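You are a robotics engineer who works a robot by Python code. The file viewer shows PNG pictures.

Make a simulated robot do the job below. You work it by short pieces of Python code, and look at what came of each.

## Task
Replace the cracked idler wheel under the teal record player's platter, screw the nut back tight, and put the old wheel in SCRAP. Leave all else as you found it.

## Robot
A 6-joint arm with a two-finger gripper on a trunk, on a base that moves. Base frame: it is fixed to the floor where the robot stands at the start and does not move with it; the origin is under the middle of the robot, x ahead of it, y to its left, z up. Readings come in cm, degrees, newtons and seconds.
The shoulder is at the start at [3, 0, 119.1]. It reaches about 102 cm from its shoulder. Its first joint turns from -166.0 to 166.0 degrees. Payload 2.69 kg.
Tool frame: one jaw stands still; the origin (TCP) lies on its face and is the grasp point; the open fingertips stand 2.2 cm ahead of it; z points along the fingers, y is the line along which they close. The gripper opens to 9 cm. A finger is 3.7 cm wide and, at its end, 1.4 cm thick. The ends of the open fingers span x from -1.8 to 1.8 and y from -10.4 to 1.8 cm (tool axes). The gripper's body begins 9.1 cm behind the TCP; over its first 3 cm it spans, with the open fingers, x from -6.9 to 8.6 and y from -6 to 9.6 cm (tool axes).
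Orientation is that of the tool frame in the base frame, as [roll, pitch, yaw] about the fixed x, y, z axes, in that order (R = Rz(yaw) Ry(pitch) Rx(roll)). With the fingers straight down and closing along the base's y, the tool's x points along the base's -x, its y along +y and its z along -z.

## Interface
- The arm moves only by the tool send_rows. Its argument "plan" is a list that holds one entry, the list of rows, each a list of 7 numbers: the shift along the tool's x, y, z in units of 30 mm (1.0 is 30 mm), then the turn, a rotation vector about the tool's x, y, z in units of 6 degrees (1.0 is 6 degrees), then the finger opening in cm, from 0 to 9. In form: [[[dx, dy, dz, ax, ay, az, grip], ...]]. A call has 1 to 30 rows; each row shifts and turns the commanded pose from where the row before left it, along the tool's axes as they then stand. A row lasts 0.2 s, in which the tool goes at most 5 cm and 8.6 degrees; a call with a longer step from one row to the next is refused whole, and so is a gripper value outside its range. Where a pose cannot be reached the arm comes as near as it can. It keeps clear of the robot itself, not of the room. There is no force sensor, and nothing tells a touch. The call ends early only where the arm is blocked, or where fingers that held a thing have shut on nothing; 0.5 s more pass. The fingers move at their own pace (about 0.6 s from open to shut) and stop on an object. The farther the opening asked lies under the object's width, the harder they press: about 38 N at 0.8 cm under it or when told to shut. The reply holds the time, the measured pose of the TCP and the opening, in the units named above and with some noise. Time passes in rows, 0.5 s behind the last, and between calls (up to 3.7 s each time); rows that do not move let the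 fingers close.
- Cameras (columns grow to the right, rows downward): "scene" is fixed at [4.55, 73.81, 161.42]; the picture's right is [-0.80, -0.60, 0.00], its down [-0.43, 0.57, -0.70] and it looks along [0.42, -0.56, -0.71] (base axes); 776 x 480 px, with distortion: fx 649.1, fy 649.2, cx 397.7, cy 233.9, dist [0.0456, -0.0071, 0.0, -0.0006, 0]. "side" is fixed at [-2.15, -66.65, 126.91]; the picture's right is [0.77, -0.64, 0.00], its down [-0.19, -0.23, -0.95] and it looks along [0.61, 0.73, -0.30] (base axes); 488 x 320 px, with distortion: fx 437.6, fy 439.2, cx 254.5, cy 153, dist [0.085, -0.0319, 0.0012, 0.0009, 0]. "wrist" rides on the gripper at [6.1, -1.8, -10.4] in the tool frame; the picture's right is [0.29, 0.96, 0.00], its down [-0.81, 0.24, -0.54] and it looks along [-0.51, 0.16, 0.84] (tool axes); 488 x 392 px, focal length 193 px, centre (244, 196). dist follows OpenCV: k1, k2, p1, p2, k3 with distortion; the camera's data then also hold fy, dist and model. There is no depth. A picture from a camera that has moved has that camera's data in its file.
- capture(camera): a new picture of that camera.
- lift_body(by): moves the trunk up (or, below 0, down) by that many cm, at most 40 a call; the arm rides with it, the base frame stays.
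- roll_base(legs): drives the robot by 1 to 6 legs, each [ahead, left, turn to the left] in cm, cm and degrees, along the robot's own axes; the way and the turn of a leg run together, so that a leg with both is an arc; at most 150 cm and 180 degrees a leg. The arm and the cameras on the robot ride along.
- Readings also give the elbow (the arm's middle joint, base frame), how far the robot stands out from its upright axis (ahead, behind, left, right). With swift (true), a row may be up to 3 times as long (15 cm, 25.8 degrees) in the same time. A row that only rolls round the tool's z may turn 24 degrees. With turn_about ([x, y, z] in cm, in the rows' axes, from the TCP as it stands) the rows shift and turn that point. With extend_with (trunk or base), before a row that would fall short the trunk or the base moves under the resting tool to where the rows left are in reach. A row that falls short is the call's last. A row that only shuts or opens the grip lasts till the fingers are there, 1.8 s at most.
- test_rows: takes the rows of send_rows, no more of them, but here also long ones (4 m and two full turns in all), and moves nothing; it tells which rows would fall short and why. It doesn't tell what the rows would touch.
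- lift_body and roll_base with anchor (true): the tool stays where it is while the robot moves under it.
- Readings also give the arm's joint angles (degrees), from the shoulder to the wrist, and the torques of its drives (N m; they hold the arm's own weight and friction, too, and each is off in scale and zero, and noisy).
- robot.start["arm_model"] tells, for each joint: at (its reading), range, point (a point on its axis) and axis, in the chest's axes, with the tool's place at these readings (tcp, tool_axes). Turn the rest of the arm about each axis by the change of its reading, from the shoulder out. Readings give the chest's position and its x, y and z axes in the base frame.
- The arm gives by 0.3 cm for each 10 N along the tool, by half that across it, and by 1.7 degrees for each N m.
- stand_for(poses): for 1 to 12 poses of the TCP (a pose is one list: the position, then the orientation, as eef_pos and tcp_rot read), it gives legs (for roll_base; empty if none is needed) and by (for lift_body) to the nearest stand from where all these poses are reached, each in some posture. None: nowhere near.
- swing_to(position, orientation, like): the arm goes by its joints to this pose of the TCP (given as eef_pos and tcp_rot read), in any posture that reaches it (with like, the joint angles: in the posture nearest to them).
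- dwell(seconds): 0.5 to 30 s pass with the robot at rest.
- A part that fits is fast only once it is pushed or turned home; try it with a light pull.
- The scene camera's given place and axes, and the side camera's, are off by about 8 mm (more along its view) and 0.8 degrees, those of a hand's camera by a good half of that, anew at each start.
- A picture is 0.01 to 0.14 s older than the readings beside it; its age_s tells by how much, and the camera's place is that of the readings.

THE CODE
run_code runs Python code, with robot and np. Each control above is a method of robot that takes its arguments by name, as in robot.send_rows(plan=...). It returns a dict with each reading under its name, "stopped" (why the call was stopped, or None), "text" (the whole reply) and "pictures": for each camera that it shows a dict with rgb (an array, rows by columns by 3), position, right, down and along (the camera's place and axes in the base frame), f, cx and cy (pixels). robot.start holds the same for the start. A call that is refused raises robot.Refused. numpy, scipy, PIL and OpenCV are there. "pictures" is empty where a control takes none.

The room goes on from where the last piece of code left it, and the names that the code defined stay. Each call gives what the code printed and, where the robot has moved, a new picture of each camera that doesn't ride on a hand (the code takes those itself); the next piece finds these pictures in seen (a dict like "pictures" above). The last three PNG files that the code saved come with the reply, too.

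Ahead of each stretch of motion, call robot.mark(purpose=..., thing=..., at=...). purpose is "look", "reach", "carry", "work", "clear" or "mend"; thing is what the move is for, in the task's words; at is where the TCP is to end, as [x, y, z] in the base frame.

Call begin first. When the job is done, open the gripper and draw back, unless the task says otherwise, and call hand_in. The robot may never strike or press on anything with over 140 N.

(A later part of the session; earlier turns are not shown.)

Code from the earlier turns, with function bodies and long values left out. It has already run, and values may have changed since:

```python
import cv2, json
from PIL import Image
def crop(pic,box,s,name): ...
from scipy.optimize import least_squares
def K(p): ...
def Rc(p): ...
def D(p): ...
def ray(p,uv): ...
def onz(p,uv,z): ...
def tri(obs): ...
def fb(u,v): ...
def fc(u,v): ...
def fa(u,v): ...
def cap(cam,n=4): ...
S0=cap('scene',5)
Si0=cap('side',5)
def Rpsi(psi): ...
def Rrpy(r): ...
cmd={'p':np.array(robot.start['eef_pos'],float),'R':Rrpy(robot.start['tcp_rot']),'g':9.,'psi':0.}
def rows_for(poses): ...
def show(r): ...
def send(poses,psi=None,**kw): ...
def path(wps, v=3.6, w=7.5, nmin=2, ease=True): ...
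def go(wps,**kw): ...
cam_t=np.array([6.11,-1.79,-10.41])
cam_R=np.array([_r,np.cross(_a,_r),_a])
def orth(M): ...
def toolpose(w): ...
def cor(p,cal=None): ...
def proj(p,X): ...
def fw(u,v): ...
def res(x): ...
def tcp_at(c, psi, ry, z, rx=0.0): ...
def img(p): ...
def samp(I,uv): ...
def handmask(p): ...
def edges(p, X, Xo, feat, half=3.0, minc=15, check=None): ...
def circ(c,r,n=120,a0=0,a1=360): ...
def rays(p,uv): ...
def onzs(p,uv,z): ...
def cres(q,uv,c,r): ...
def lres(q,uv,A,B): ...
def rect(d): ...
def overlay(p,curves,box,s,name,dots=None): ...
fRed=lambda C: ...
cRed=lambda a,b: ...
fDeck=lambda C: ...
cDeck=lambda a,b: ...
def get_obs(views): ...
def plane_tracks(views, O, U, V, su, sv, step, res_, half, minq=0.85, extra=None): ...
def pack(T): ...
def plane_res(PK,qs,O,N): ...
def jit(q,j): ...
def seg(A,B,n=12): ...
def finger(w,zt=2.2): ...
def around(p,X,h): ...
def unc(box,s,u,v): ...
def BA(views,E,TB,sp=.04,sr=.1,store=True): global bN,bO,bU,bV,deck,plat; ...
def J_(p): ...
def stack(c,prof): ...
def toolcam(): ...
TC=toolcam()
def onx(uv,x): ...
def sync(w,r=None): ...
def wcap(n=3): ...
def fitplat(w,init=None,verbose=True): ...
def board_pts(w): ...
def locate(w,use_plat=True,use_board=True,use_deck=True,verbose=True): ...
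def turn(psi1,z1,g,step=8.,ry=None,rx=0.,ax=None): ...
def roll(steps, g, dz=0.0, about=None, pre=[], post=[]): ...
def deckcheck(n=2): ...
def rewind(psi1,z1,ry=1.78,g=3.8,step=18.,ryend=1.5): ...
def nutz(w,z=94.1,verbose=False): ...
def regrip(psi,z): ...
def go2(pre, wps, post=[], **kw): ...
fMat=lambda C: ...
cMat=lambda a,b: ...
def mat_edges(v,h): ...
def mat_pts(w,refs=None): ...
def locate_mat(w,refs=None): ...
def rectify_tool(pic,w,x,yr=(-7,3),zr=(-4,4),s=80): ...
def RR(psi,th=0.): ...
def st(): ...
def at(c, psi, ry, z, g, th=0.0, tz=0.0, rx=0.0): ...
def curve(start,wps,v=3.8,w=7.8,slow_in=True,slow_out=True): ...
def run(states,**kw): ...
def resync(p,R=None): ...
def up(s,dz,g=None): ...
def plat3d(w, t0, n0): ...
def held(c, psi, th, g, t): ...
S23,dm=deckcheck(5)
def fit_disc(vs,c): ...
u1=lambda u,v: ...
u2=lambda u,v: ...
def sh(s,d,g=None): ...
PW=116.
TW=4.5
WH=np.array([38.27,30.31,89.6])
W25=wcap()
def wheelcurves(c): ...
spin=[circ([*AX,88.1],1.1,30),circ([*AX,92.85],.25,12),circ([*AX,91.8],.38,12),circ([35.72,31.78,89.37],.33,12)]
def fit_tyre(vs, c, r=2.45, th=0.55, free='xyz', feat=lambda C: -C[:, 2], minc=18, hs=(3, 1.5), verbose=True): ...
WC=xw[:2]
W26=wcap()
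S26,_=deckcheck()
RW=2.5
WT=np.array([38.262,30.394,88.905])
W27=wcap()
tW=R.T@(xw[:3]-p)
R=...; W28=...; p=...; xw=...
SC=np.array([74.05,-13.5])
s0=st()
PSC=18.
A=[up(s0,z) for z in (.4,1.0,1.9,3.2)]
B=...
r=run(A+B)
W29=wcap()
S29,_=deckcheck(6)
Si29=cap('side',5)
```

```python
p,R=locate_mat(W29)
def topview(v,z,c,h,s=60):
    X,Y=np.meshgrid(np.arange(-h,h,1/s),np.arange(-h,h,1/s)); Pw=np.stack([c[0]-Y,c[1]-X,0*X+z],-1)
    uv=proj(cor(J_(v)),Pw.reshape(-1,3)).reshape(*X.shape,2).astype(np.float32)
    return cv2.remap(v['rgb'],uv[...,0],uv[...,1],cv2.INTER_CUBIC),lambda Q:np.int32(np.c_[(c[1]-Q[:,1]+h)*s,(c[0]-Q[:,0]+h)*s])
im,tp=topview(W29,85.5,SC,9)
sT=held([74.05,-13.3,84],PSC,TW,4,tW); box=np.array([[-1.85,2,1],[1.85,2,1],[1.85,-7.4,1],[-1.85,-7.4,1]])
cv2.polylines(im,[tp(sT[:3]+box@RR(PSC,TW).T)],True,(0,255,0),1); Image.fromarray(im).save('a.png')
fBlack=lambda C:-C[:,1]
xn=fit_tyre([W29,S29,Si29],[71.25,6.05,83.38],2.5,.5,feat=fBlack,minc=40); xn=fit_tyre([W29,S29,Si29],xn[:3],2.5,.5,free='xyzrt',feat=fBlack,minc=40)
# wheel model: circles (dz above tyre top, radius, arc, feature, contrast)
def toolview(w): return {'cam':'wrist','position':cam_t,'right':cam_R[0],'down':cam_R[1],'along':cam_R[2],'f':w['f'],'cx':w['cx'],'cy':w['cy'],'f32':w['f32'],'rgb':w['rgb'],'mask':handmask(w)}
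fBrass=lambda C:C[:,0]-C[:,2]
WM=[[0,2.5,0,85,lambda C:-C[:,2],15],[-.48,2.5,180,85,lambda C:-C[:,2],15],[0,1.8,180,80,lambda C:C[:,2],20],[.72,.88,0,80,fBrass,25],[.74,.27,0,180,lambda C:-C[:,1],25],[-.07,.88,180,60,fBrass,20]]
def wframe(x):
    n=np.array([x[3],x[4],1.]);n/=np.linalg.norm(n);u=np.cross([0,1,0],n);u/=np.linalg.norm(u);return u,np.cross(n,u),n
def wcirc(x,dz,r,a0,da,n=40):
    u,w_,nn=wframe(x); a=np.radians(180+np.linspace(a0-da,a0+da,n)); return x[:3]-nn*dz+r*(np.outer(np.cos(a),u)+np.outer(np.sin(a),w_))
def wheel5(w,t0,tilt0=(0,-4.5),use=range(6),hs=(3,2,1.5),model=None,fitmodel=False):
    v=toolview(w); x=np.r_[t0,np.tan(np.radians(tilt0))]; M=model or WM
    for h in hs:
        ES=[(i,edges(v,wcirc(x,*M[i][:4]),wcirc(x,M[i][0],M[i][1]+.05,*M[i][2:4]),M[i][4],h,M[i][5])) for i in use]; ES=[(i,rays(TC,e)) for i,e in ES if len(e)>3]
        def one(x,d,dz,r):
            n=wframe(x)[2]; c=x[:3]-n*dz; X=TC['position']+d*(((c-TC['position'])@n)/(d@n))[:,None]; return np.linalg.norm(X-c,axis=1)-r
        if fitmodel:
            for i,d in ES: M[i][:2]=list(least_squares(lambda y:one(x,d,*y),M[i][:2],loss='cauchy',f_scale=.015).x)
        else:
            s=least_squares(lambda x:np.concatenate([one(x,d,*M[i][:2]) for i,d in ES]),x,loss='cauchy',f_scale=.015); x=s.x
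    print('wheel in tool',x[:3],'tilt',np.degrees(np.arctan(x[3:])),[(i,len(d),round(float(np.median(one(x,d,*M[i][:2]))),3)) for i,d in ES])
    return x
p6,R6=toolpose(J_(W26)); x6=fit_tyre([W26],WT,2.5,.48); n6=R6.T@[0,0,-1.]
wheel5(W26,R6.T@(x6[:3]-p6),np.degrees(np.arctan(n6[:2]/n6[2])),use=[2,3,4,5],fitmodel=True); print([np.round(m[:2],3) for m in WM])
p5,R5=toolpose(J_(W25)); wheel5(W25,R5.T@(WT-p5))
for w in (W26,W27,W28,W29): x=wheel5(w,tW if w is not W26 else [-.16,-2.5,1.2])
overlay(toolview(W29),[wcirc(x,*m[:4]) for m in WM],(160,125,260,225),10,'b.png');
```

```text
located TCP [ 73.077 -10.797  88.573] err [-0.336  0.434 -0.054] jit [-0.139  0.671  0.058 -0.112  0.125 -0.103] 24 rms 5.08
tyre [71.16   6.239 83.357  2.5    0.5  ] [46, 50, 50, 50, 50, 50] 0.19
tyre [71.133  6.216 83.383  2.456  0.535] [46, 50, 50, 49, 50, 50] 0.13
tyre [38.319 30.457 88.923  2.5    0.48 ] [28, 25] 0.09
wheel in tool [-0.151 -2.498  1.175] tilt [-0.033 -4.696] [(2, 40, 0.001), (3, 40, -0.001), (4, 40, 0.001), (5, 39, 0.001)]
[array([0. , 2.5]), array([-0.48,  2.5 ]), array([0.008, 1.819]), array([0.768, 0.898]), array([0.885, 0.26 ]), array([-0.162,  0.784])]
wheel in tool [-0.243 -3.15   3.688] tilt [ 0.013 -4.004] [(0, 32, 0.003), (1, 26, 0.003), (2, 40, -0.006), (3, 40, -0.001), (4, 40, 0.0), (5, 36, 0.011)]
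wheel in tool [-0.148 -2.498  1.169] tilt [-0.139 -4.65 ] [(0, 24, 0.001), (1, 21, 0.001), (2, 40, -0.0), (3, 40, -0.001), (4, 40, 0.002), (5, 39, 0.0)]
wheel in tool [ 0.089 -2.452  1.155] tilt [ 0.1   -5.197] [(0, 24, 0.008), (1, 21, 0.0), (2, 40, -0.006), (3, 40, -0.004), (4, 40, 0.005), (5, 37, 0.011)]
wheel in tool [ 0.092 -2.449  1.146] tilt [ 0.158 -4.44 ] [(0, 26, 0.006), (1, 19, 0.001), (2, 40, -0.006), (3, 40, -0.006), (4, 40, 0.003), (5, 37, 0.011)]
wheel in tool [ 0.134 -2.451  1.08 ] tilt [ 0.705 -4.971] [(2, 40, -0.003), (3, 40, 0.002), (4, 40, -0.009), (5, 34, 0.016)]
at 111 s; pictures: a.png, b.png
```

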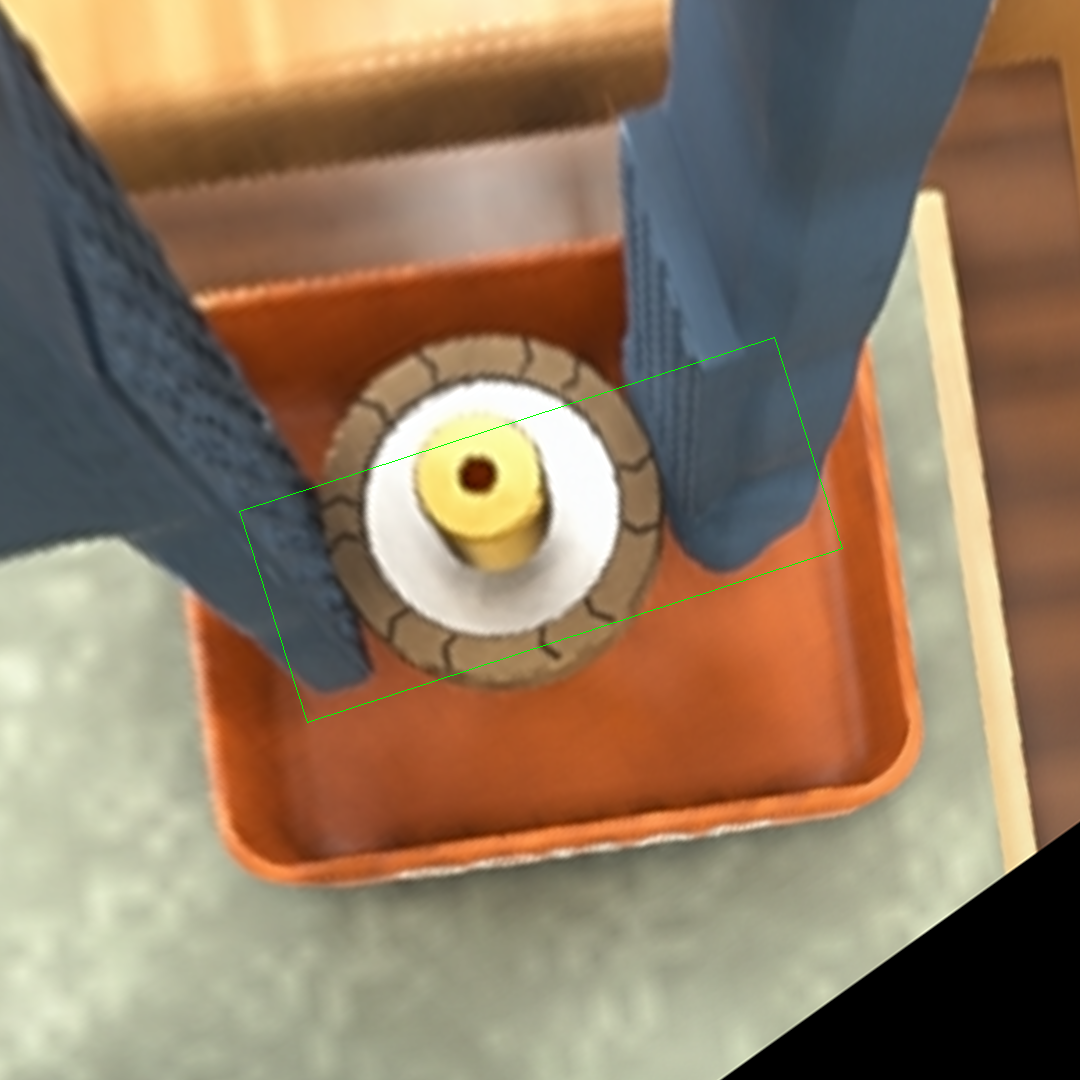

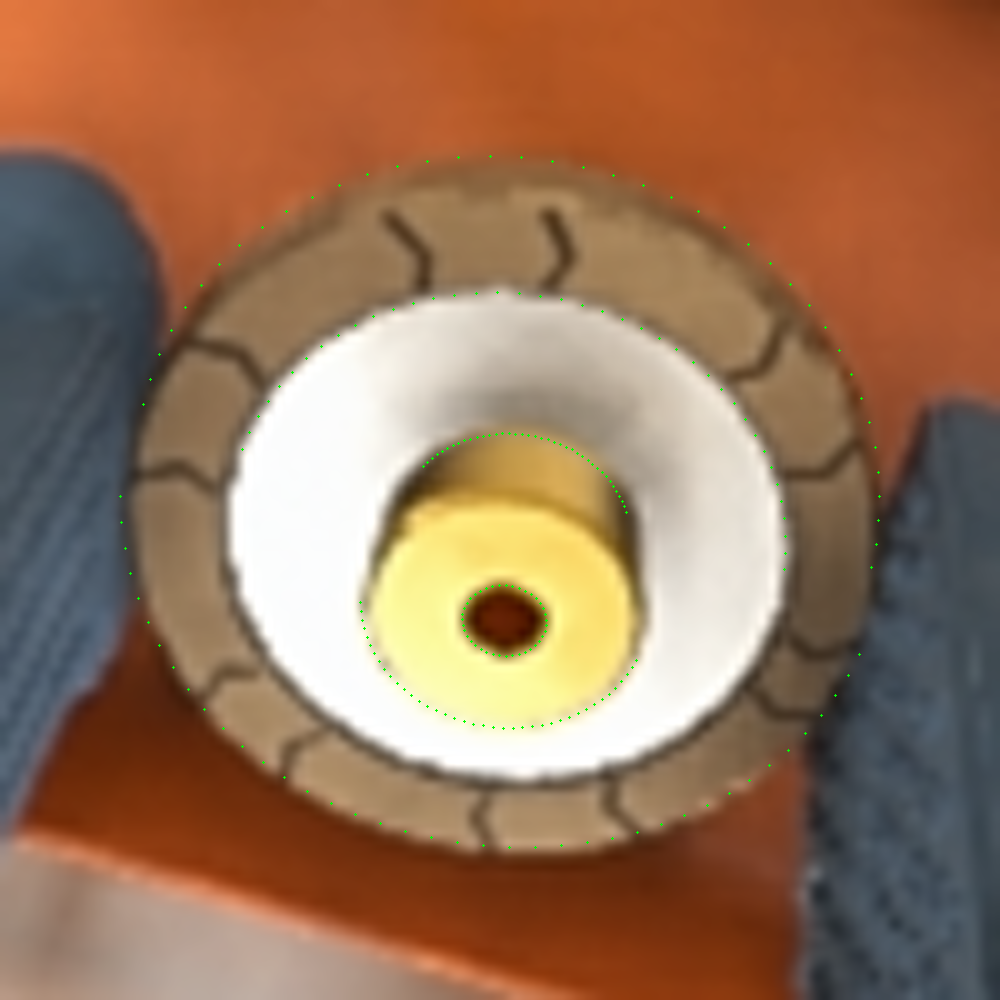

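```python
resync(p); SCt=np.array([74.05,-13.35]); NW=np.array([71.15,6.22,83.37])
r=run([held([*SCt,z],PSC,TW,4,tW) for z in (86.7,85.8,85.0,84.45,84.2,84.15)])
s0=st(); yd=Rpsi(PSC)[:,1]
robot.mark(purpose='clear',thing='cracked idler wheel',at=[float(x) for x in s0[:3]+yd*.2+[0,0,1.2]])
r=run([up(s0,0,5.35),sh(s0,yd*.2+[0,0,.25],5.5),sh(s0,yd*.2+[0,0,1.2],5.5)])
PN=100.
robot.mark(purpose='reach',thing='new idler wheel',at=[float(x) for x in at(NW,PN,RW,82.95,5,TW,2.2)[:3]])
r=run(curve(st(),[up(st(),2.8,5.6),at((73.2,-10),34,RW+.3,89.5,5.7,TW,2.2),at((71.2,2.5),88,RW+.3,88.5,5.7,TW,2.2),at(NW,PN,RW+.3,85.3,5.7,TW,2.2)]))
W30=wcap(); W30['n']='W30'
crop(W30,(0,0,488,392),2.5,'a.png')
```

```text
t 112.5 pos [73.65, -11.59, 85.48] rot [175.4, -0.2, -162.2] gap 4.82 stop None
   err [ 0.238 -0.509  0.003] rot err [ 0.034  0.221 -0.2  ] 
   j [10.7, 71.0, 0.0, 55.4, 4.8, 55.9, -31.2] tq [0.2, -32.74, 0.9, -8.44, 0.24, -0.06, -0.09]
t 113.8 pos [73.62, -11.54, 86.68] rot [175.2, 0.0, -162.1] gap 5.37 stop None
   err [ 0.269 -0.649  0.003] rot err [ 0.285  0.092 -0.1  ] 
   j [10.6, 69.5, 0.0, 56.6, 5.0, 56.1, -31.4] tq [-0.41, -31.2, 0.51, -9.13, 0.19, 0.12, -0.03]
t 117.5 pos [68.74, 5.22, 87.49] rot [175.4, 0.1, -80.2] gap 5.64 stop None
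   err [ 0.177 -0.544 -0.003] rot err [ 0.081  0.116 -0.2  ] 
   j [-4.6, 62.0, 0.0, 71.7, -0.5, 50.5, -95.0] tq [0.22, -29.35, 0.22, -8.21, 0.06, 0.24, 0.0]
at 117 s; pictures: scene, side, a.png
```

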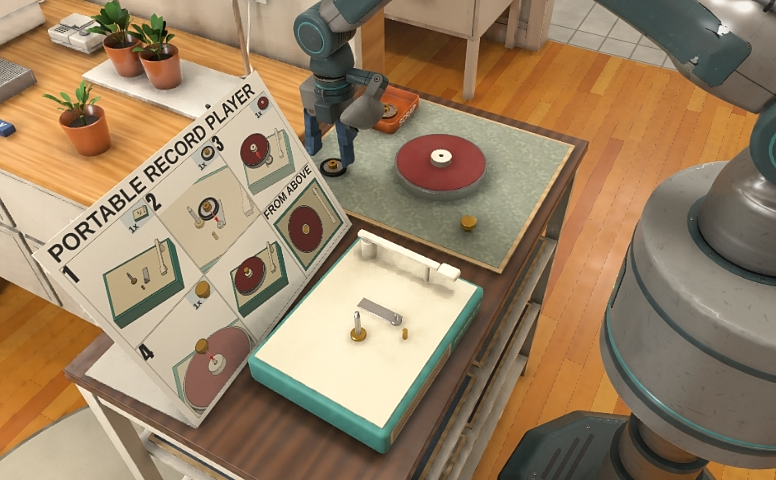

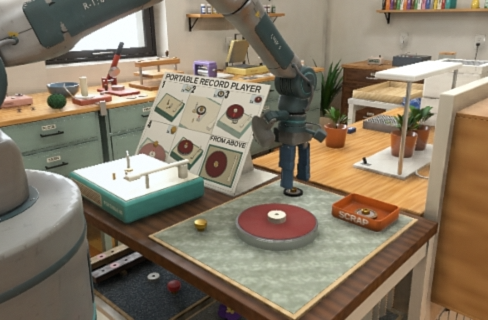

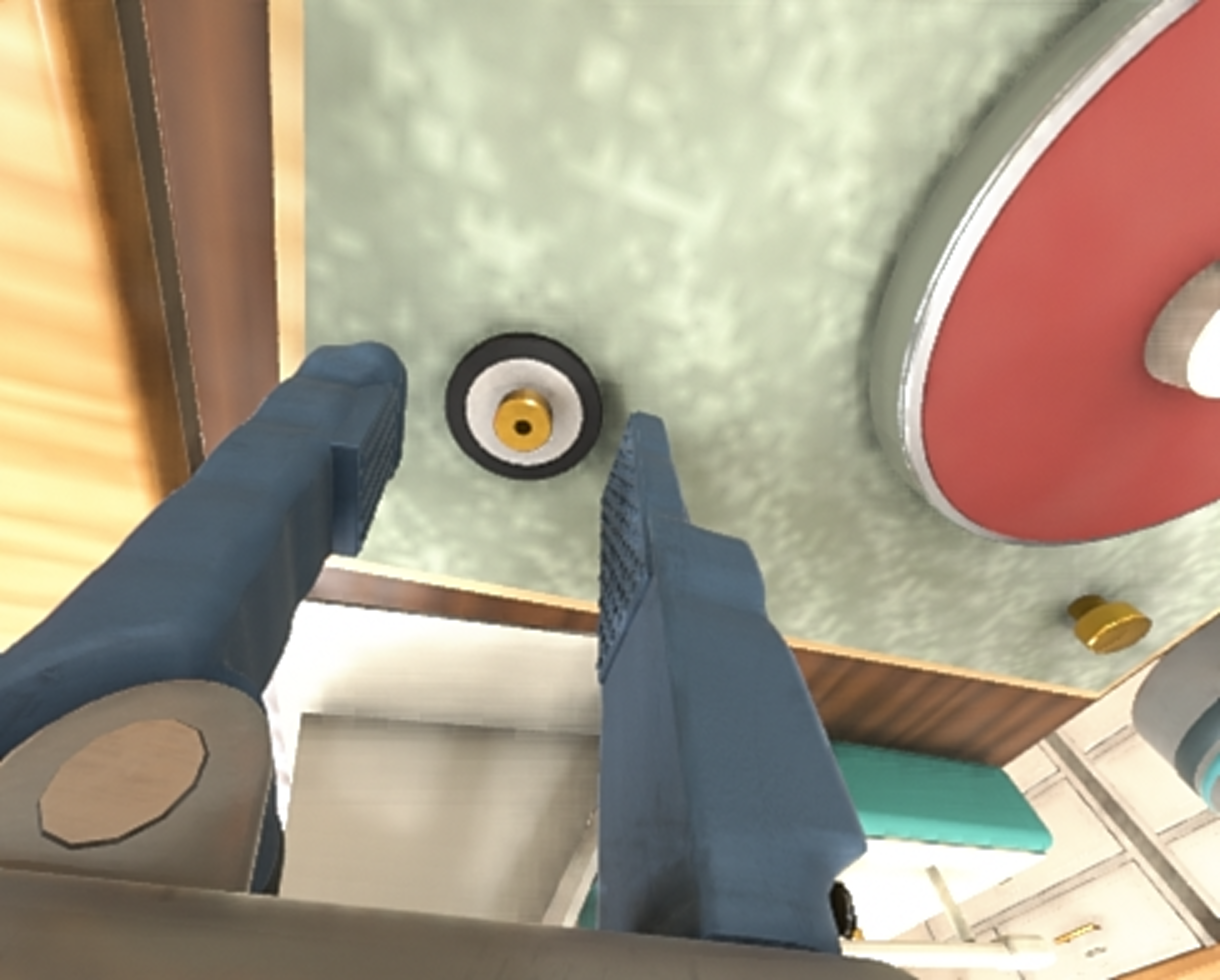

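```python
x=wheel5(W30,[-.2,-2.85,3.9],hs=(5,3,2,1.5)); R=toolpose(W30)[1]; NW[2]=83.37; p=NW-R@x[:3]; print(p,p-cmd['p'])
assert np.abs(p-cmd['p']).max()<.6
resync(p)
r=run([at(NW,PN,RW+.3,84.6,5.64,TW,2.2),at(NW,PN,RW+.3,83.9,5.64,TW,2.2),at(NW,PN,RW+.25,83.35,5.3,TW,2.2),at(NW,PN,RW+.17,83.08,5.3,TW,2.2),at(NW,PN,RW+.15,83.0,5.3,TW,2.2)])
W31=wcap(); x=wheel5(W31,[0,-2.6,1.6],hs=(5,3,2,1.5)); R=toolpose(W31)[1]; p=NW-R@x[:3]; print(p,p-cmd['p'])
overlay(toolview(W31),[wcirc(x,*m[:4]) for m in WM],(140,110,280,240),8,'a.png');
s=cap('side',3);s['cam']='side'; s2=cap('scene',3);s2['cam']='scene'
Image.fromarray(np.hstack([overlay(s,[],around(s,NW+[0,0,1],25),14,None),overlay(s2,[],around(s2,NW+[0,0,1],35),10,None)])).save('b.png')
```

```text
wheel in tool [-0.283 -2.897  4.07 ] tilt [ 0.114 -4.449] [(0, 40, -0.0), (1, 39, -0.011), (2, 40, 0.017), (3, 40, -0.014), (4, 40, -0.007), (5, 23, 0.004)]
[68.67   5.498 87.655] [ 0.108 -0.266  0.162]
t 118.8 pos [68.74, 5.42, 84.94] rot [175.4, 0.0, -80.2] gap 5.35 stop None
   err [ 0.03  -0.37  -0.253] rot err [-0.017  0.099 -0.2  ] 
   j [-4.9, 64.6, 0.0, 70.8, -0.5, 49.0, -94.6] tq [-1.16, -30.55, 0.26, -7.75, 0.11, 0.14, 0.03]
wheel in tool [ 0.021 -2.704  1.526] tilt [ 0.315 -4.652] [(0, 32, 0.003), (1, 27, -0.013), (2, 40, 0.019), (3, 40, -0.015), (4, 40, -0.005), (5, 37, -0.001)]
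[68.614  5.796 85.111] [-0.097  0.006 -0.082]
at 119 s; pictures: scene, side, a.png, b.png
```

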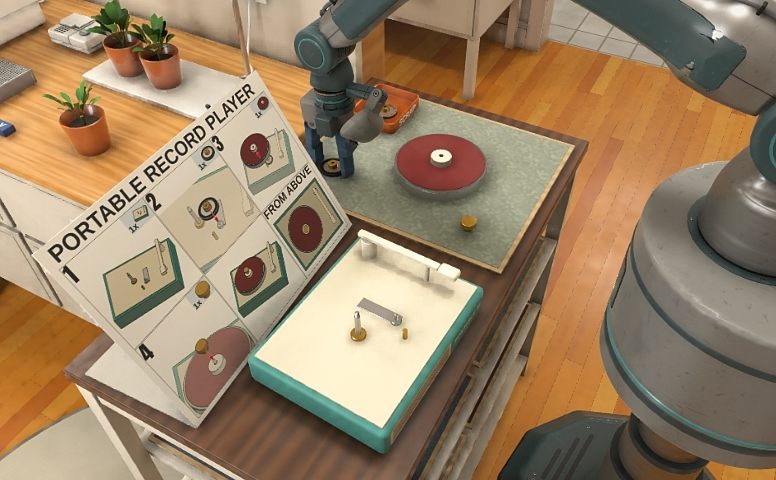

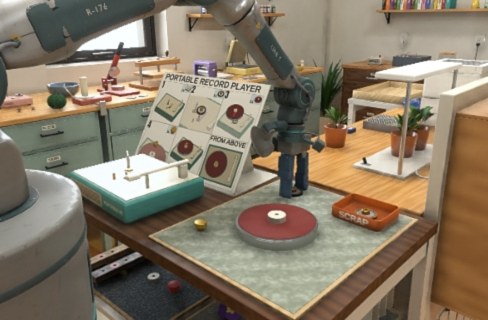

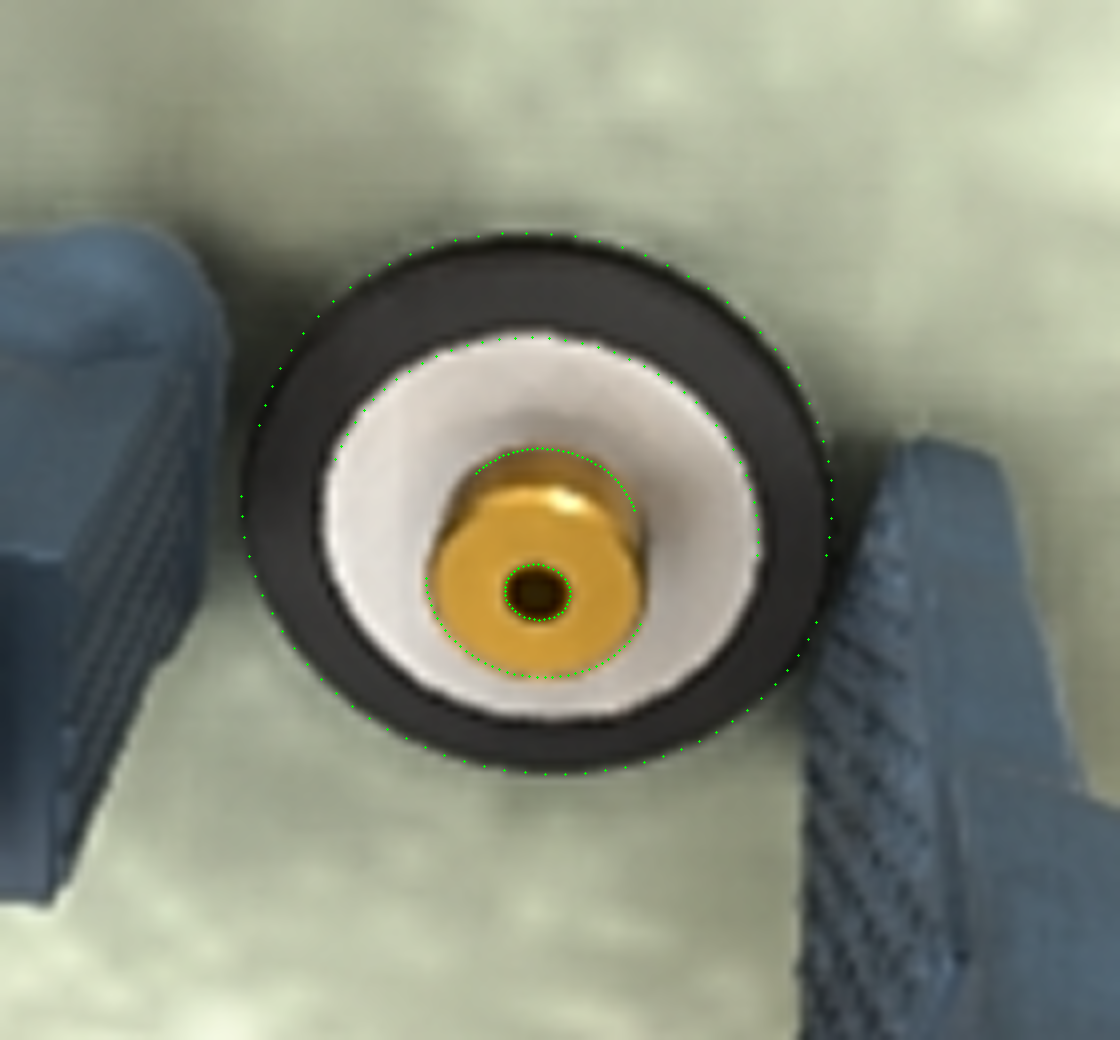

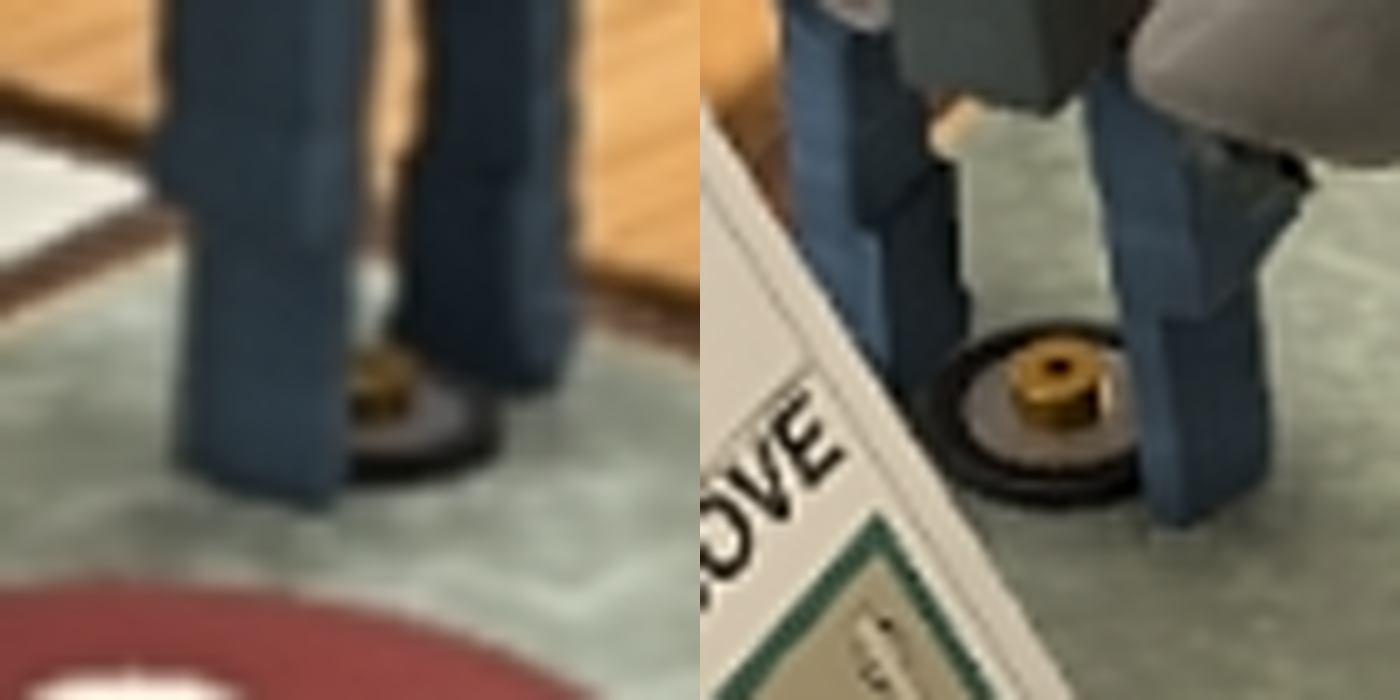

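```python
resync(p); t=np.array([0.02,-2.54,1.46])
r=run([held(NW,PN,TW,5.3,t),held(NW,PN,TW,4.0,t)])
W32=wcap(); x=wheel5(W32,t,hs=(5,3,2,1.5))
overlay(toolview(W32),[wcirc(x,*m[:4]) for m in WM],(140,110,280,240),8,'a.png');
```

```text
t 119.6 pos [69.15, 5.42, 85.54] rot [176.4, 0.1, -80.1] gap 4.2 stop None
   err [ 0.384 -0.4    0.515] rot err [ 0.254 -0.869 -0.101] 
   j [-4.8, 64.3, 0.0, 70.6, -0.4, 48.7, -94.8] tq [0.85, -22.88, 0.07, -5.22, 0.09, -0.38, 0.02]
wheel in tool [ 0.01  -2.504  1.884] tilt [0.528 3.126] [(0, 23, 0.002), (1, 25, -0.018), (2, 35, 0.013), (3, 40, -0.012), (4, 40, -0.012), (5, 36, 0.007)]
at 120 s; pictures: scene, side, a.png
```

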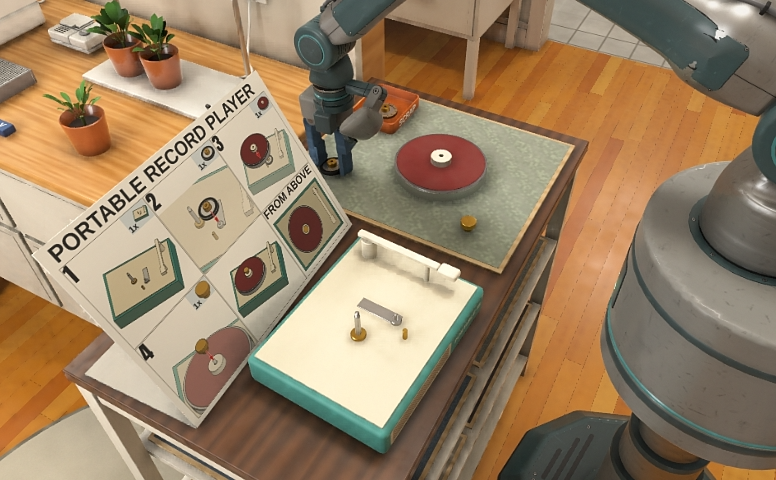

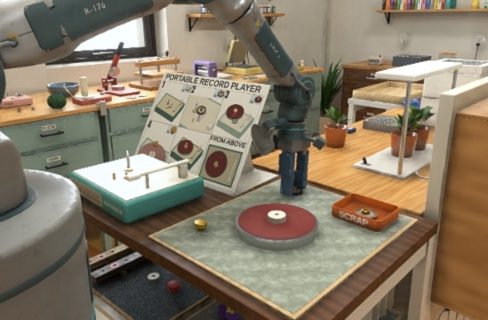

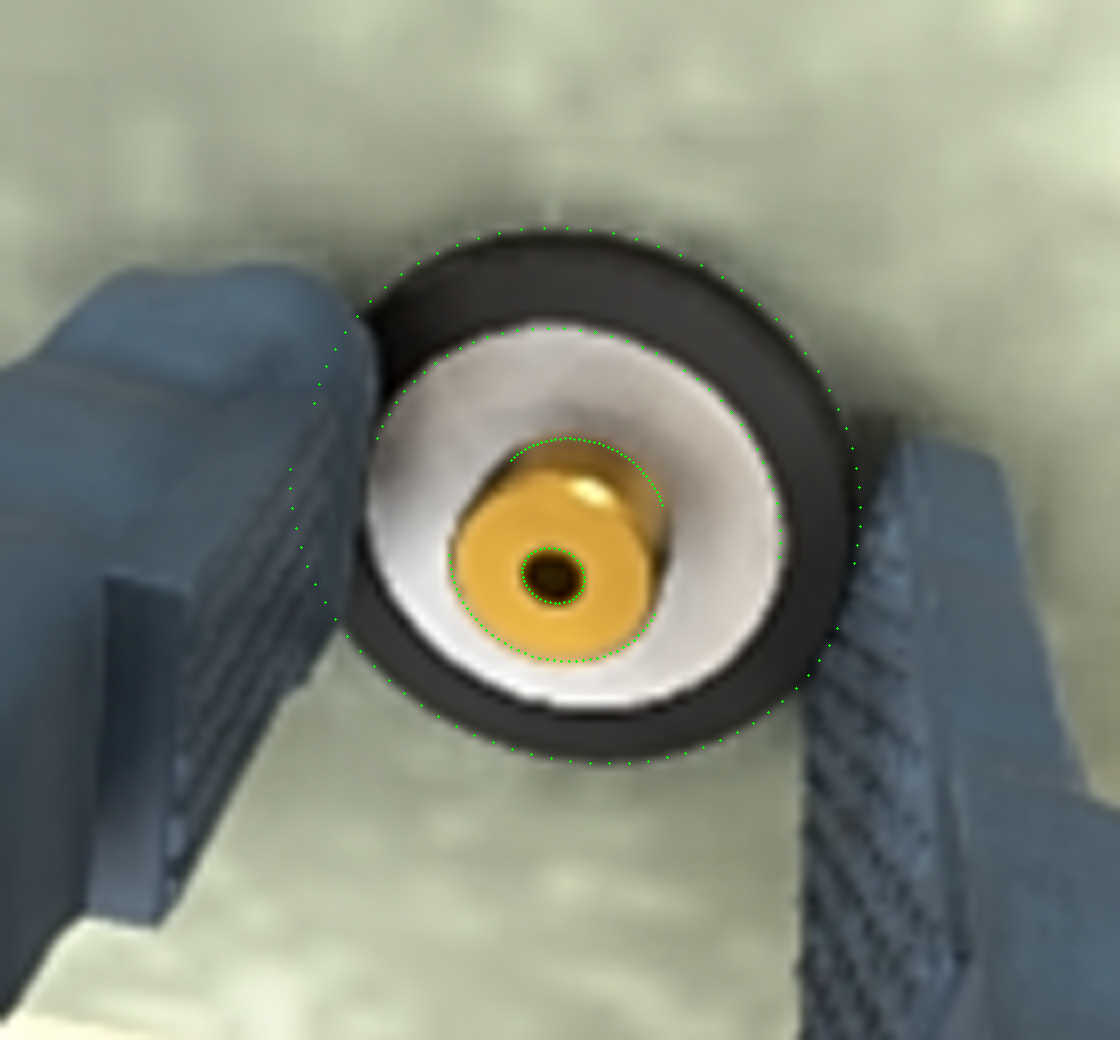

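```python
robot.mark(purpose='mend',thing='new idler wheel',at=[float(x) for x in at(NW,PN,RW,83.0,5,-1.5,2.2)[:3]])
s0=st(); yd=Rpsi(PN)[:,1]
r=run([up(s0,.2,4.55),at(NW,PN,RW+.1,83.3,4.55,2.5,2.2),at(NW,PN,RW+.15,83.3,4.55,0,2.2),at(NW,PN,RW+.15,83.25,4.55,-1.5,2.2)])
W33=wcap(); x=wheel5(W33,[0,-2.6,2.1],(0,1.5),hs=(6,3,2,1.5)); R=toolpose(W33)[1]; p=NW-R@x[:3]; print(p,p-cmd['p'])
overlay(toolview(W33),[wcirc(x,*m[:4]) for m in WM],(140,110,280,240),8,'a.png');
s=cap('side',3);s['cam']='side'; s2=cap('scene',3);s2['cam']='scene'
Image.fromarray(np.hstack([overlay(s,[],around(s,NW+[0,0,1],25),14,None),overlay(s2,[],around(s2,NW+[0,0,1],35),10,None)])).save('b.png')
```

```text
t 120.8 pos [68.64, 5.37, 85.4] rot [-178.4, 0.1, -80.0] gap 4.54 stop None
   err [ 0.156 -0.38  -0.049] rot err [ 0.116 -0.081 -0.   ] 
   j [-4.6, 60.9, 0.0, 78.3, 0.4, 39.0, -95.8] tq [0.36, -29.57, 0.06, -7.98, 0.15, -0.11, 0.0]
wheel in tool [-0.024 -2.706  2.314] tilt [-0.114  1.429] [(0, 25, -0.001), (1, 29, -0.008), (2, 40, 0.016), (3, 40, -0.013), (4, 40, -0.009), (5, 25, 0.003)]
[68.429  5.707 85.608] [-0.054 -0.043  0.159]
at 121 s; pictures: scene, side, a.png, b.png
```

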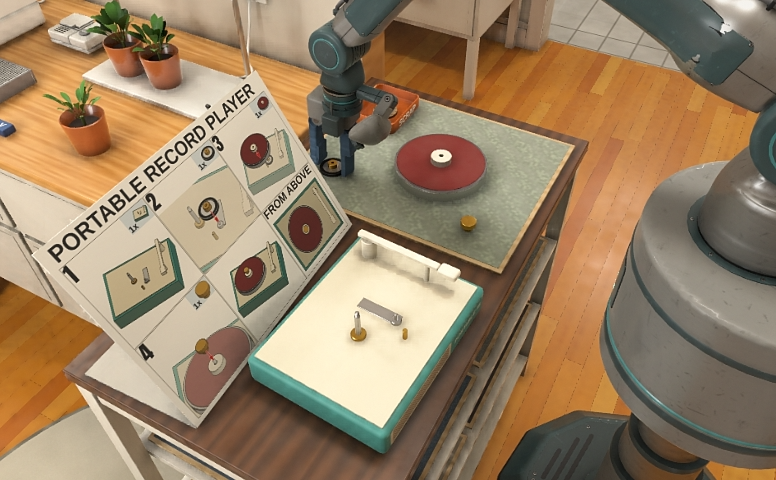

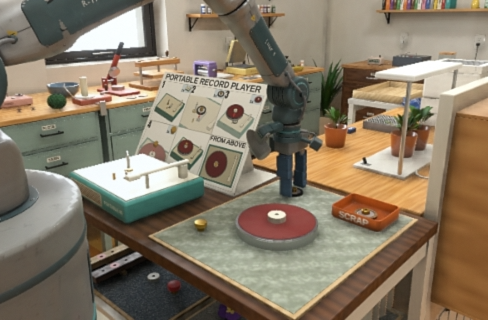

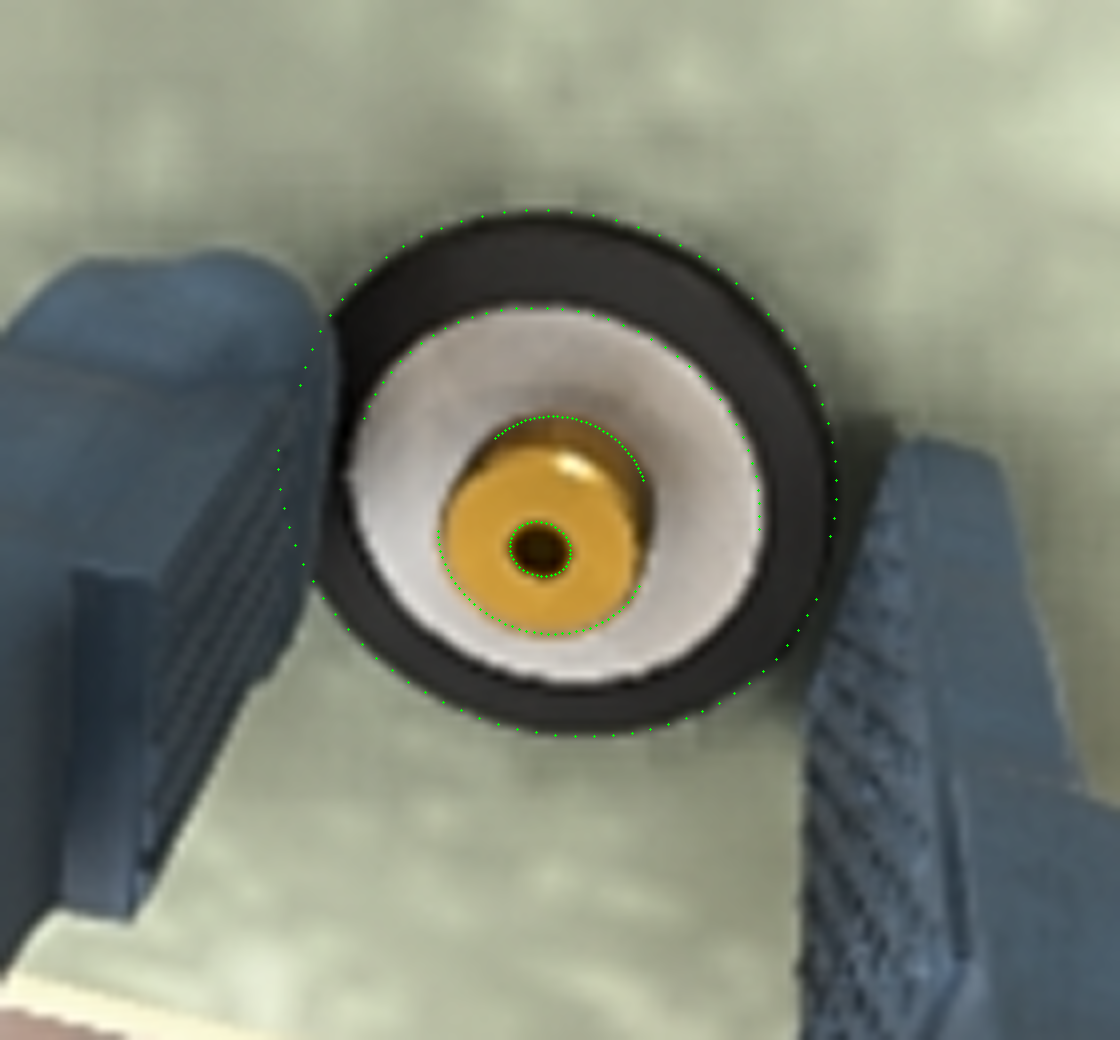

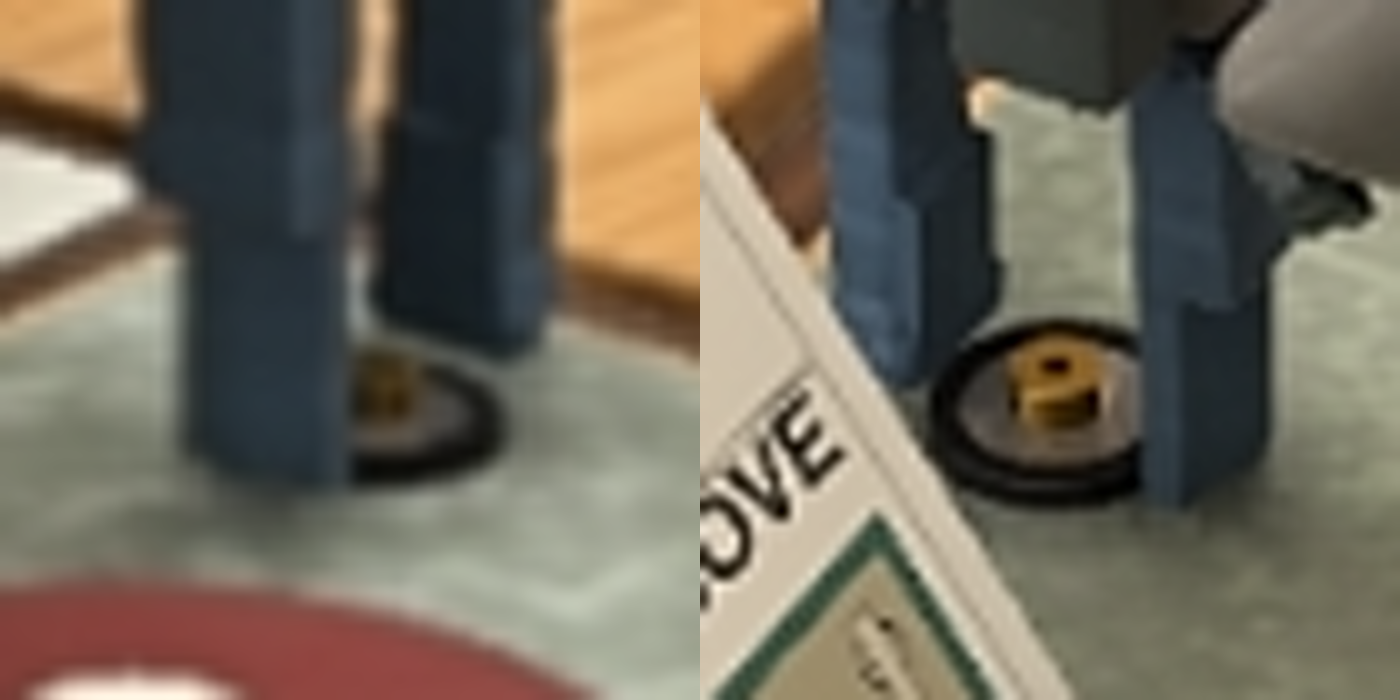

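```python
resync(p); TN=-1.5
robot.mark(purpose='reach',thing='new idler wheel',at=[float(v) for v in held(NW,PN,TN,3.8,np.array([0,-2.54,1.82]))[:3]])
r=run([held(NW,PN,TN,3.9,np.array([0,-2.7,2.05])),held(NW,PN,TN,3.9,np.array([0,-2.6,1.85])),held(NW,PN,TN,3.55,np.array([0,-2.54,1.82]))])
W34=wcap(2); x=wheel5(W34,[0,-2.54,1.82],(0,1.5),hs=(5,3,2,1.5))
if 1.7<x[2]<1.92:
    r=run([up(st(),0,3.2),up(st(),0,2.75)])
W35=wcap(); x=wheel5(W35,[0,-2.5,1.82],(0,1.5),hs=(5,3,2,1.5))
overlay(toolview(W35),[wcirc(x,*m[:4]) for m in WM],(140,110,280,240),8,'a.png');
s=cap('side',3);s['cam']='side'; s2=cap('scene',3);s2['cam']='scene'
Image.fromarray(np.hstack([overlay(s,[],around(s,NW+[0,0,1],25),14,None),overlay(s2,[],around(s2,NW+[0,0,1],35),10,None)])).save('b.png')
```

```text
t 121.7 pos [68.87, 5.37, 85.14] rot [-178.0, 0.1, -79.9] gap 3.57 stop None
   err [ 0.267 -0.401  0.017] rot err [ 0.186 -0.475  0.1  ] 
   j [-4.5, 61.4, 0.0, 77.9, 0.4, 38.6, -95.9] tq [-1.69, -25.76, 0.64, -6.68, 0.18, -0.04, 0.04]
wheel in tool [-0.04  -2.533  1.989] tilt [0.176 2.062] [(0, 19, -0.0), (1, 25, -0.013), (2, 30, 0.016), (3, 37, -0.007), (4, 40, -0.004), (5, 27, 0.008)]
wheel in tool [-0.041 -2.533  1.991] tilt [0.16  2.066] [(0, 19, 0.0), (1, 25, -0.013), (2, 30, 0.017), (3, 37, -0.008), (4, 40, -0.004), (5, 25, 0.008)]
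at 122 s; pictures: scene, side, a.png, b.png
```

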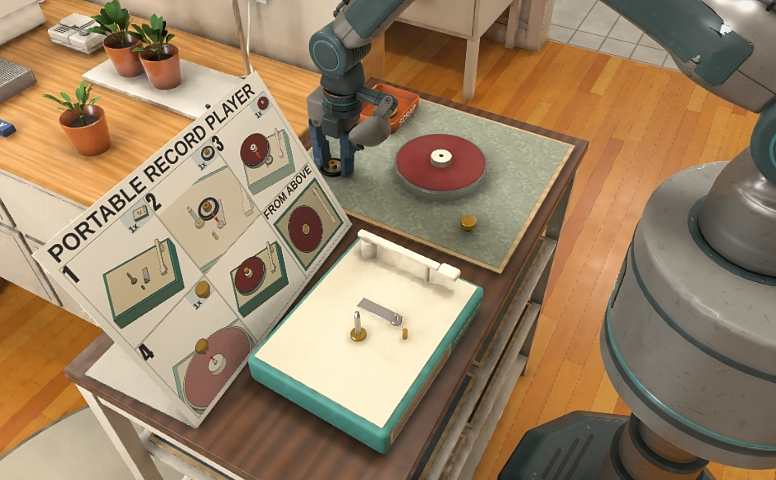

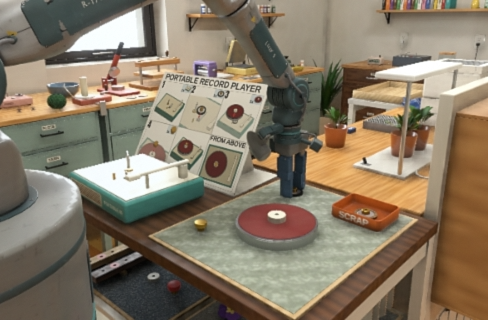

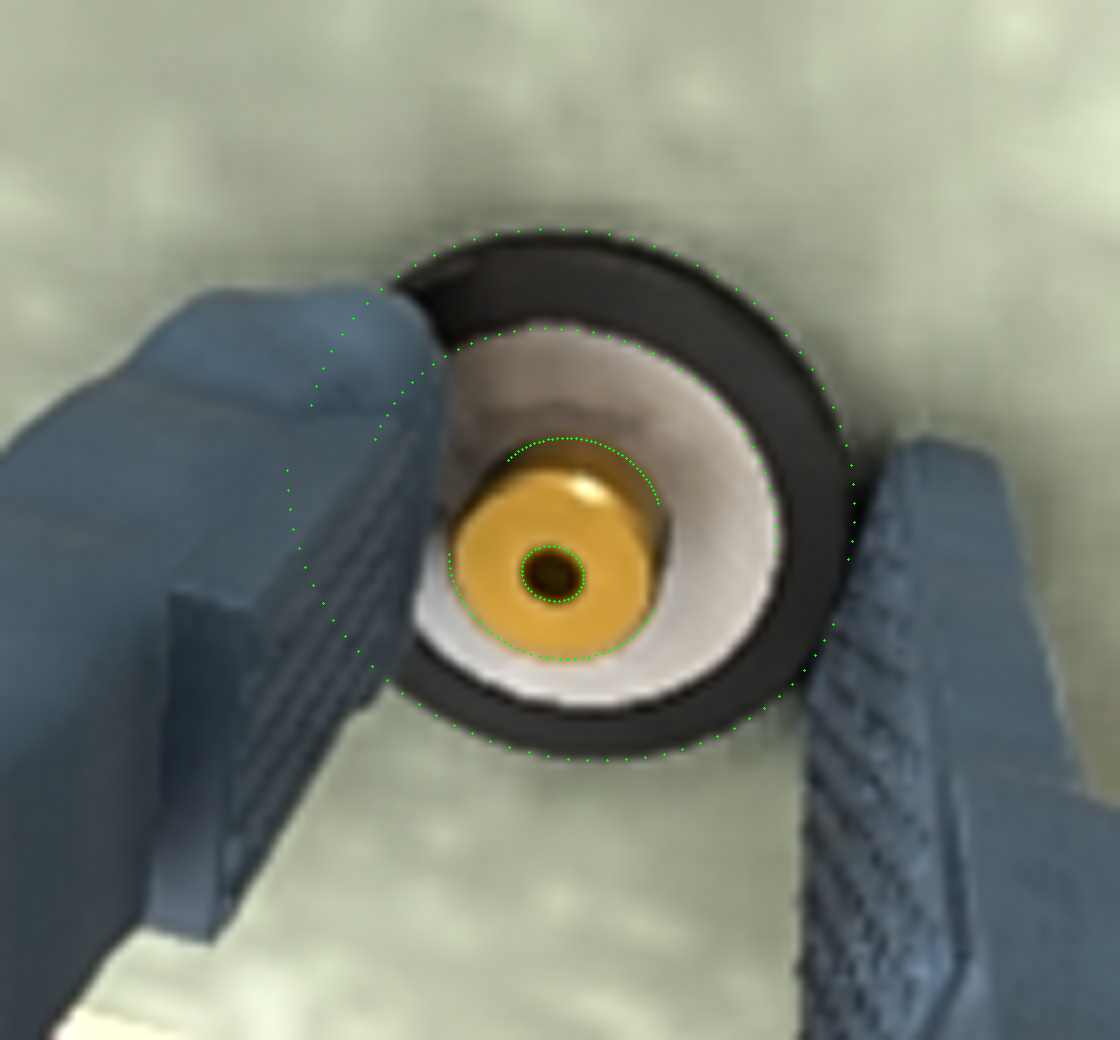

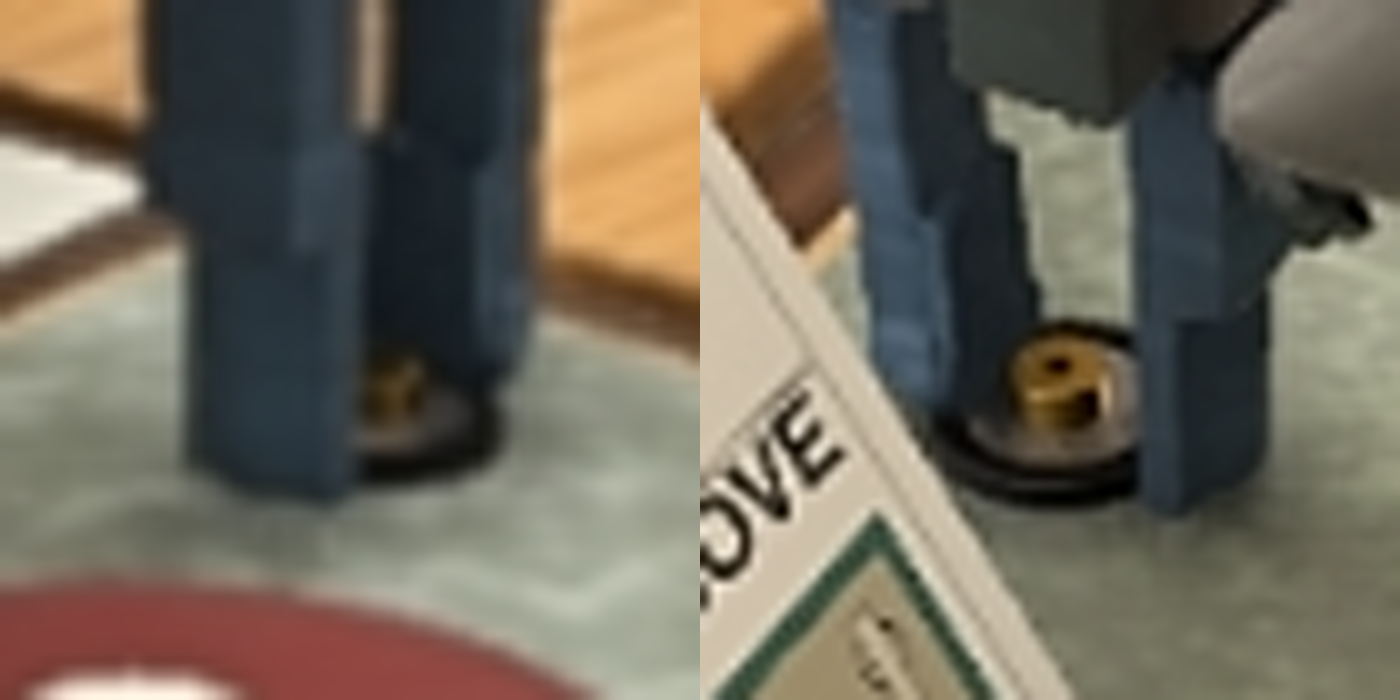

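```python
TN=-3.0; t=np.array([-.02,-2.52,1.92])
r=run([held(NW,PN,TN,3.2,t),held(NW,PN,TN,2.75,t)])
W35=wcap(); x=wheel5(W35,[0,-2.5,1.95],(0,3),hs=(5,3,2,1.5))
overlay(toolview(W35),[wcirc(x,*m[:4]) for m in WM],(140,110,280,240),8,'a.png');
```

```text
t 122.7 pos [68.89, 5.4, 85.14] rot [-176.9, 0.0, -80.1] gap 3.33 stop None
   err [ 0.314 -0.346 -0.015] rot err [ 0.017 -0.098 -0.1  ] 
   j [-4.6, 60.9, 0.0, 79.2, 0.5, 36.8, -95.7] tq [-0.69, -26.77, 0.04, -6.94, 0.14, 0.06, -0.03]
wheel in tool [-0.039 -2.481  1.994] tilt [0.079 2.049] [(0, 18, 0.004), (1, 24, -0.011), (2, 28, 0.017), (3, 33, -0.009), (4, 40, -0.003), (5, 28, 0.008)]
at 123 s; pictures: scene, side, a.png
```

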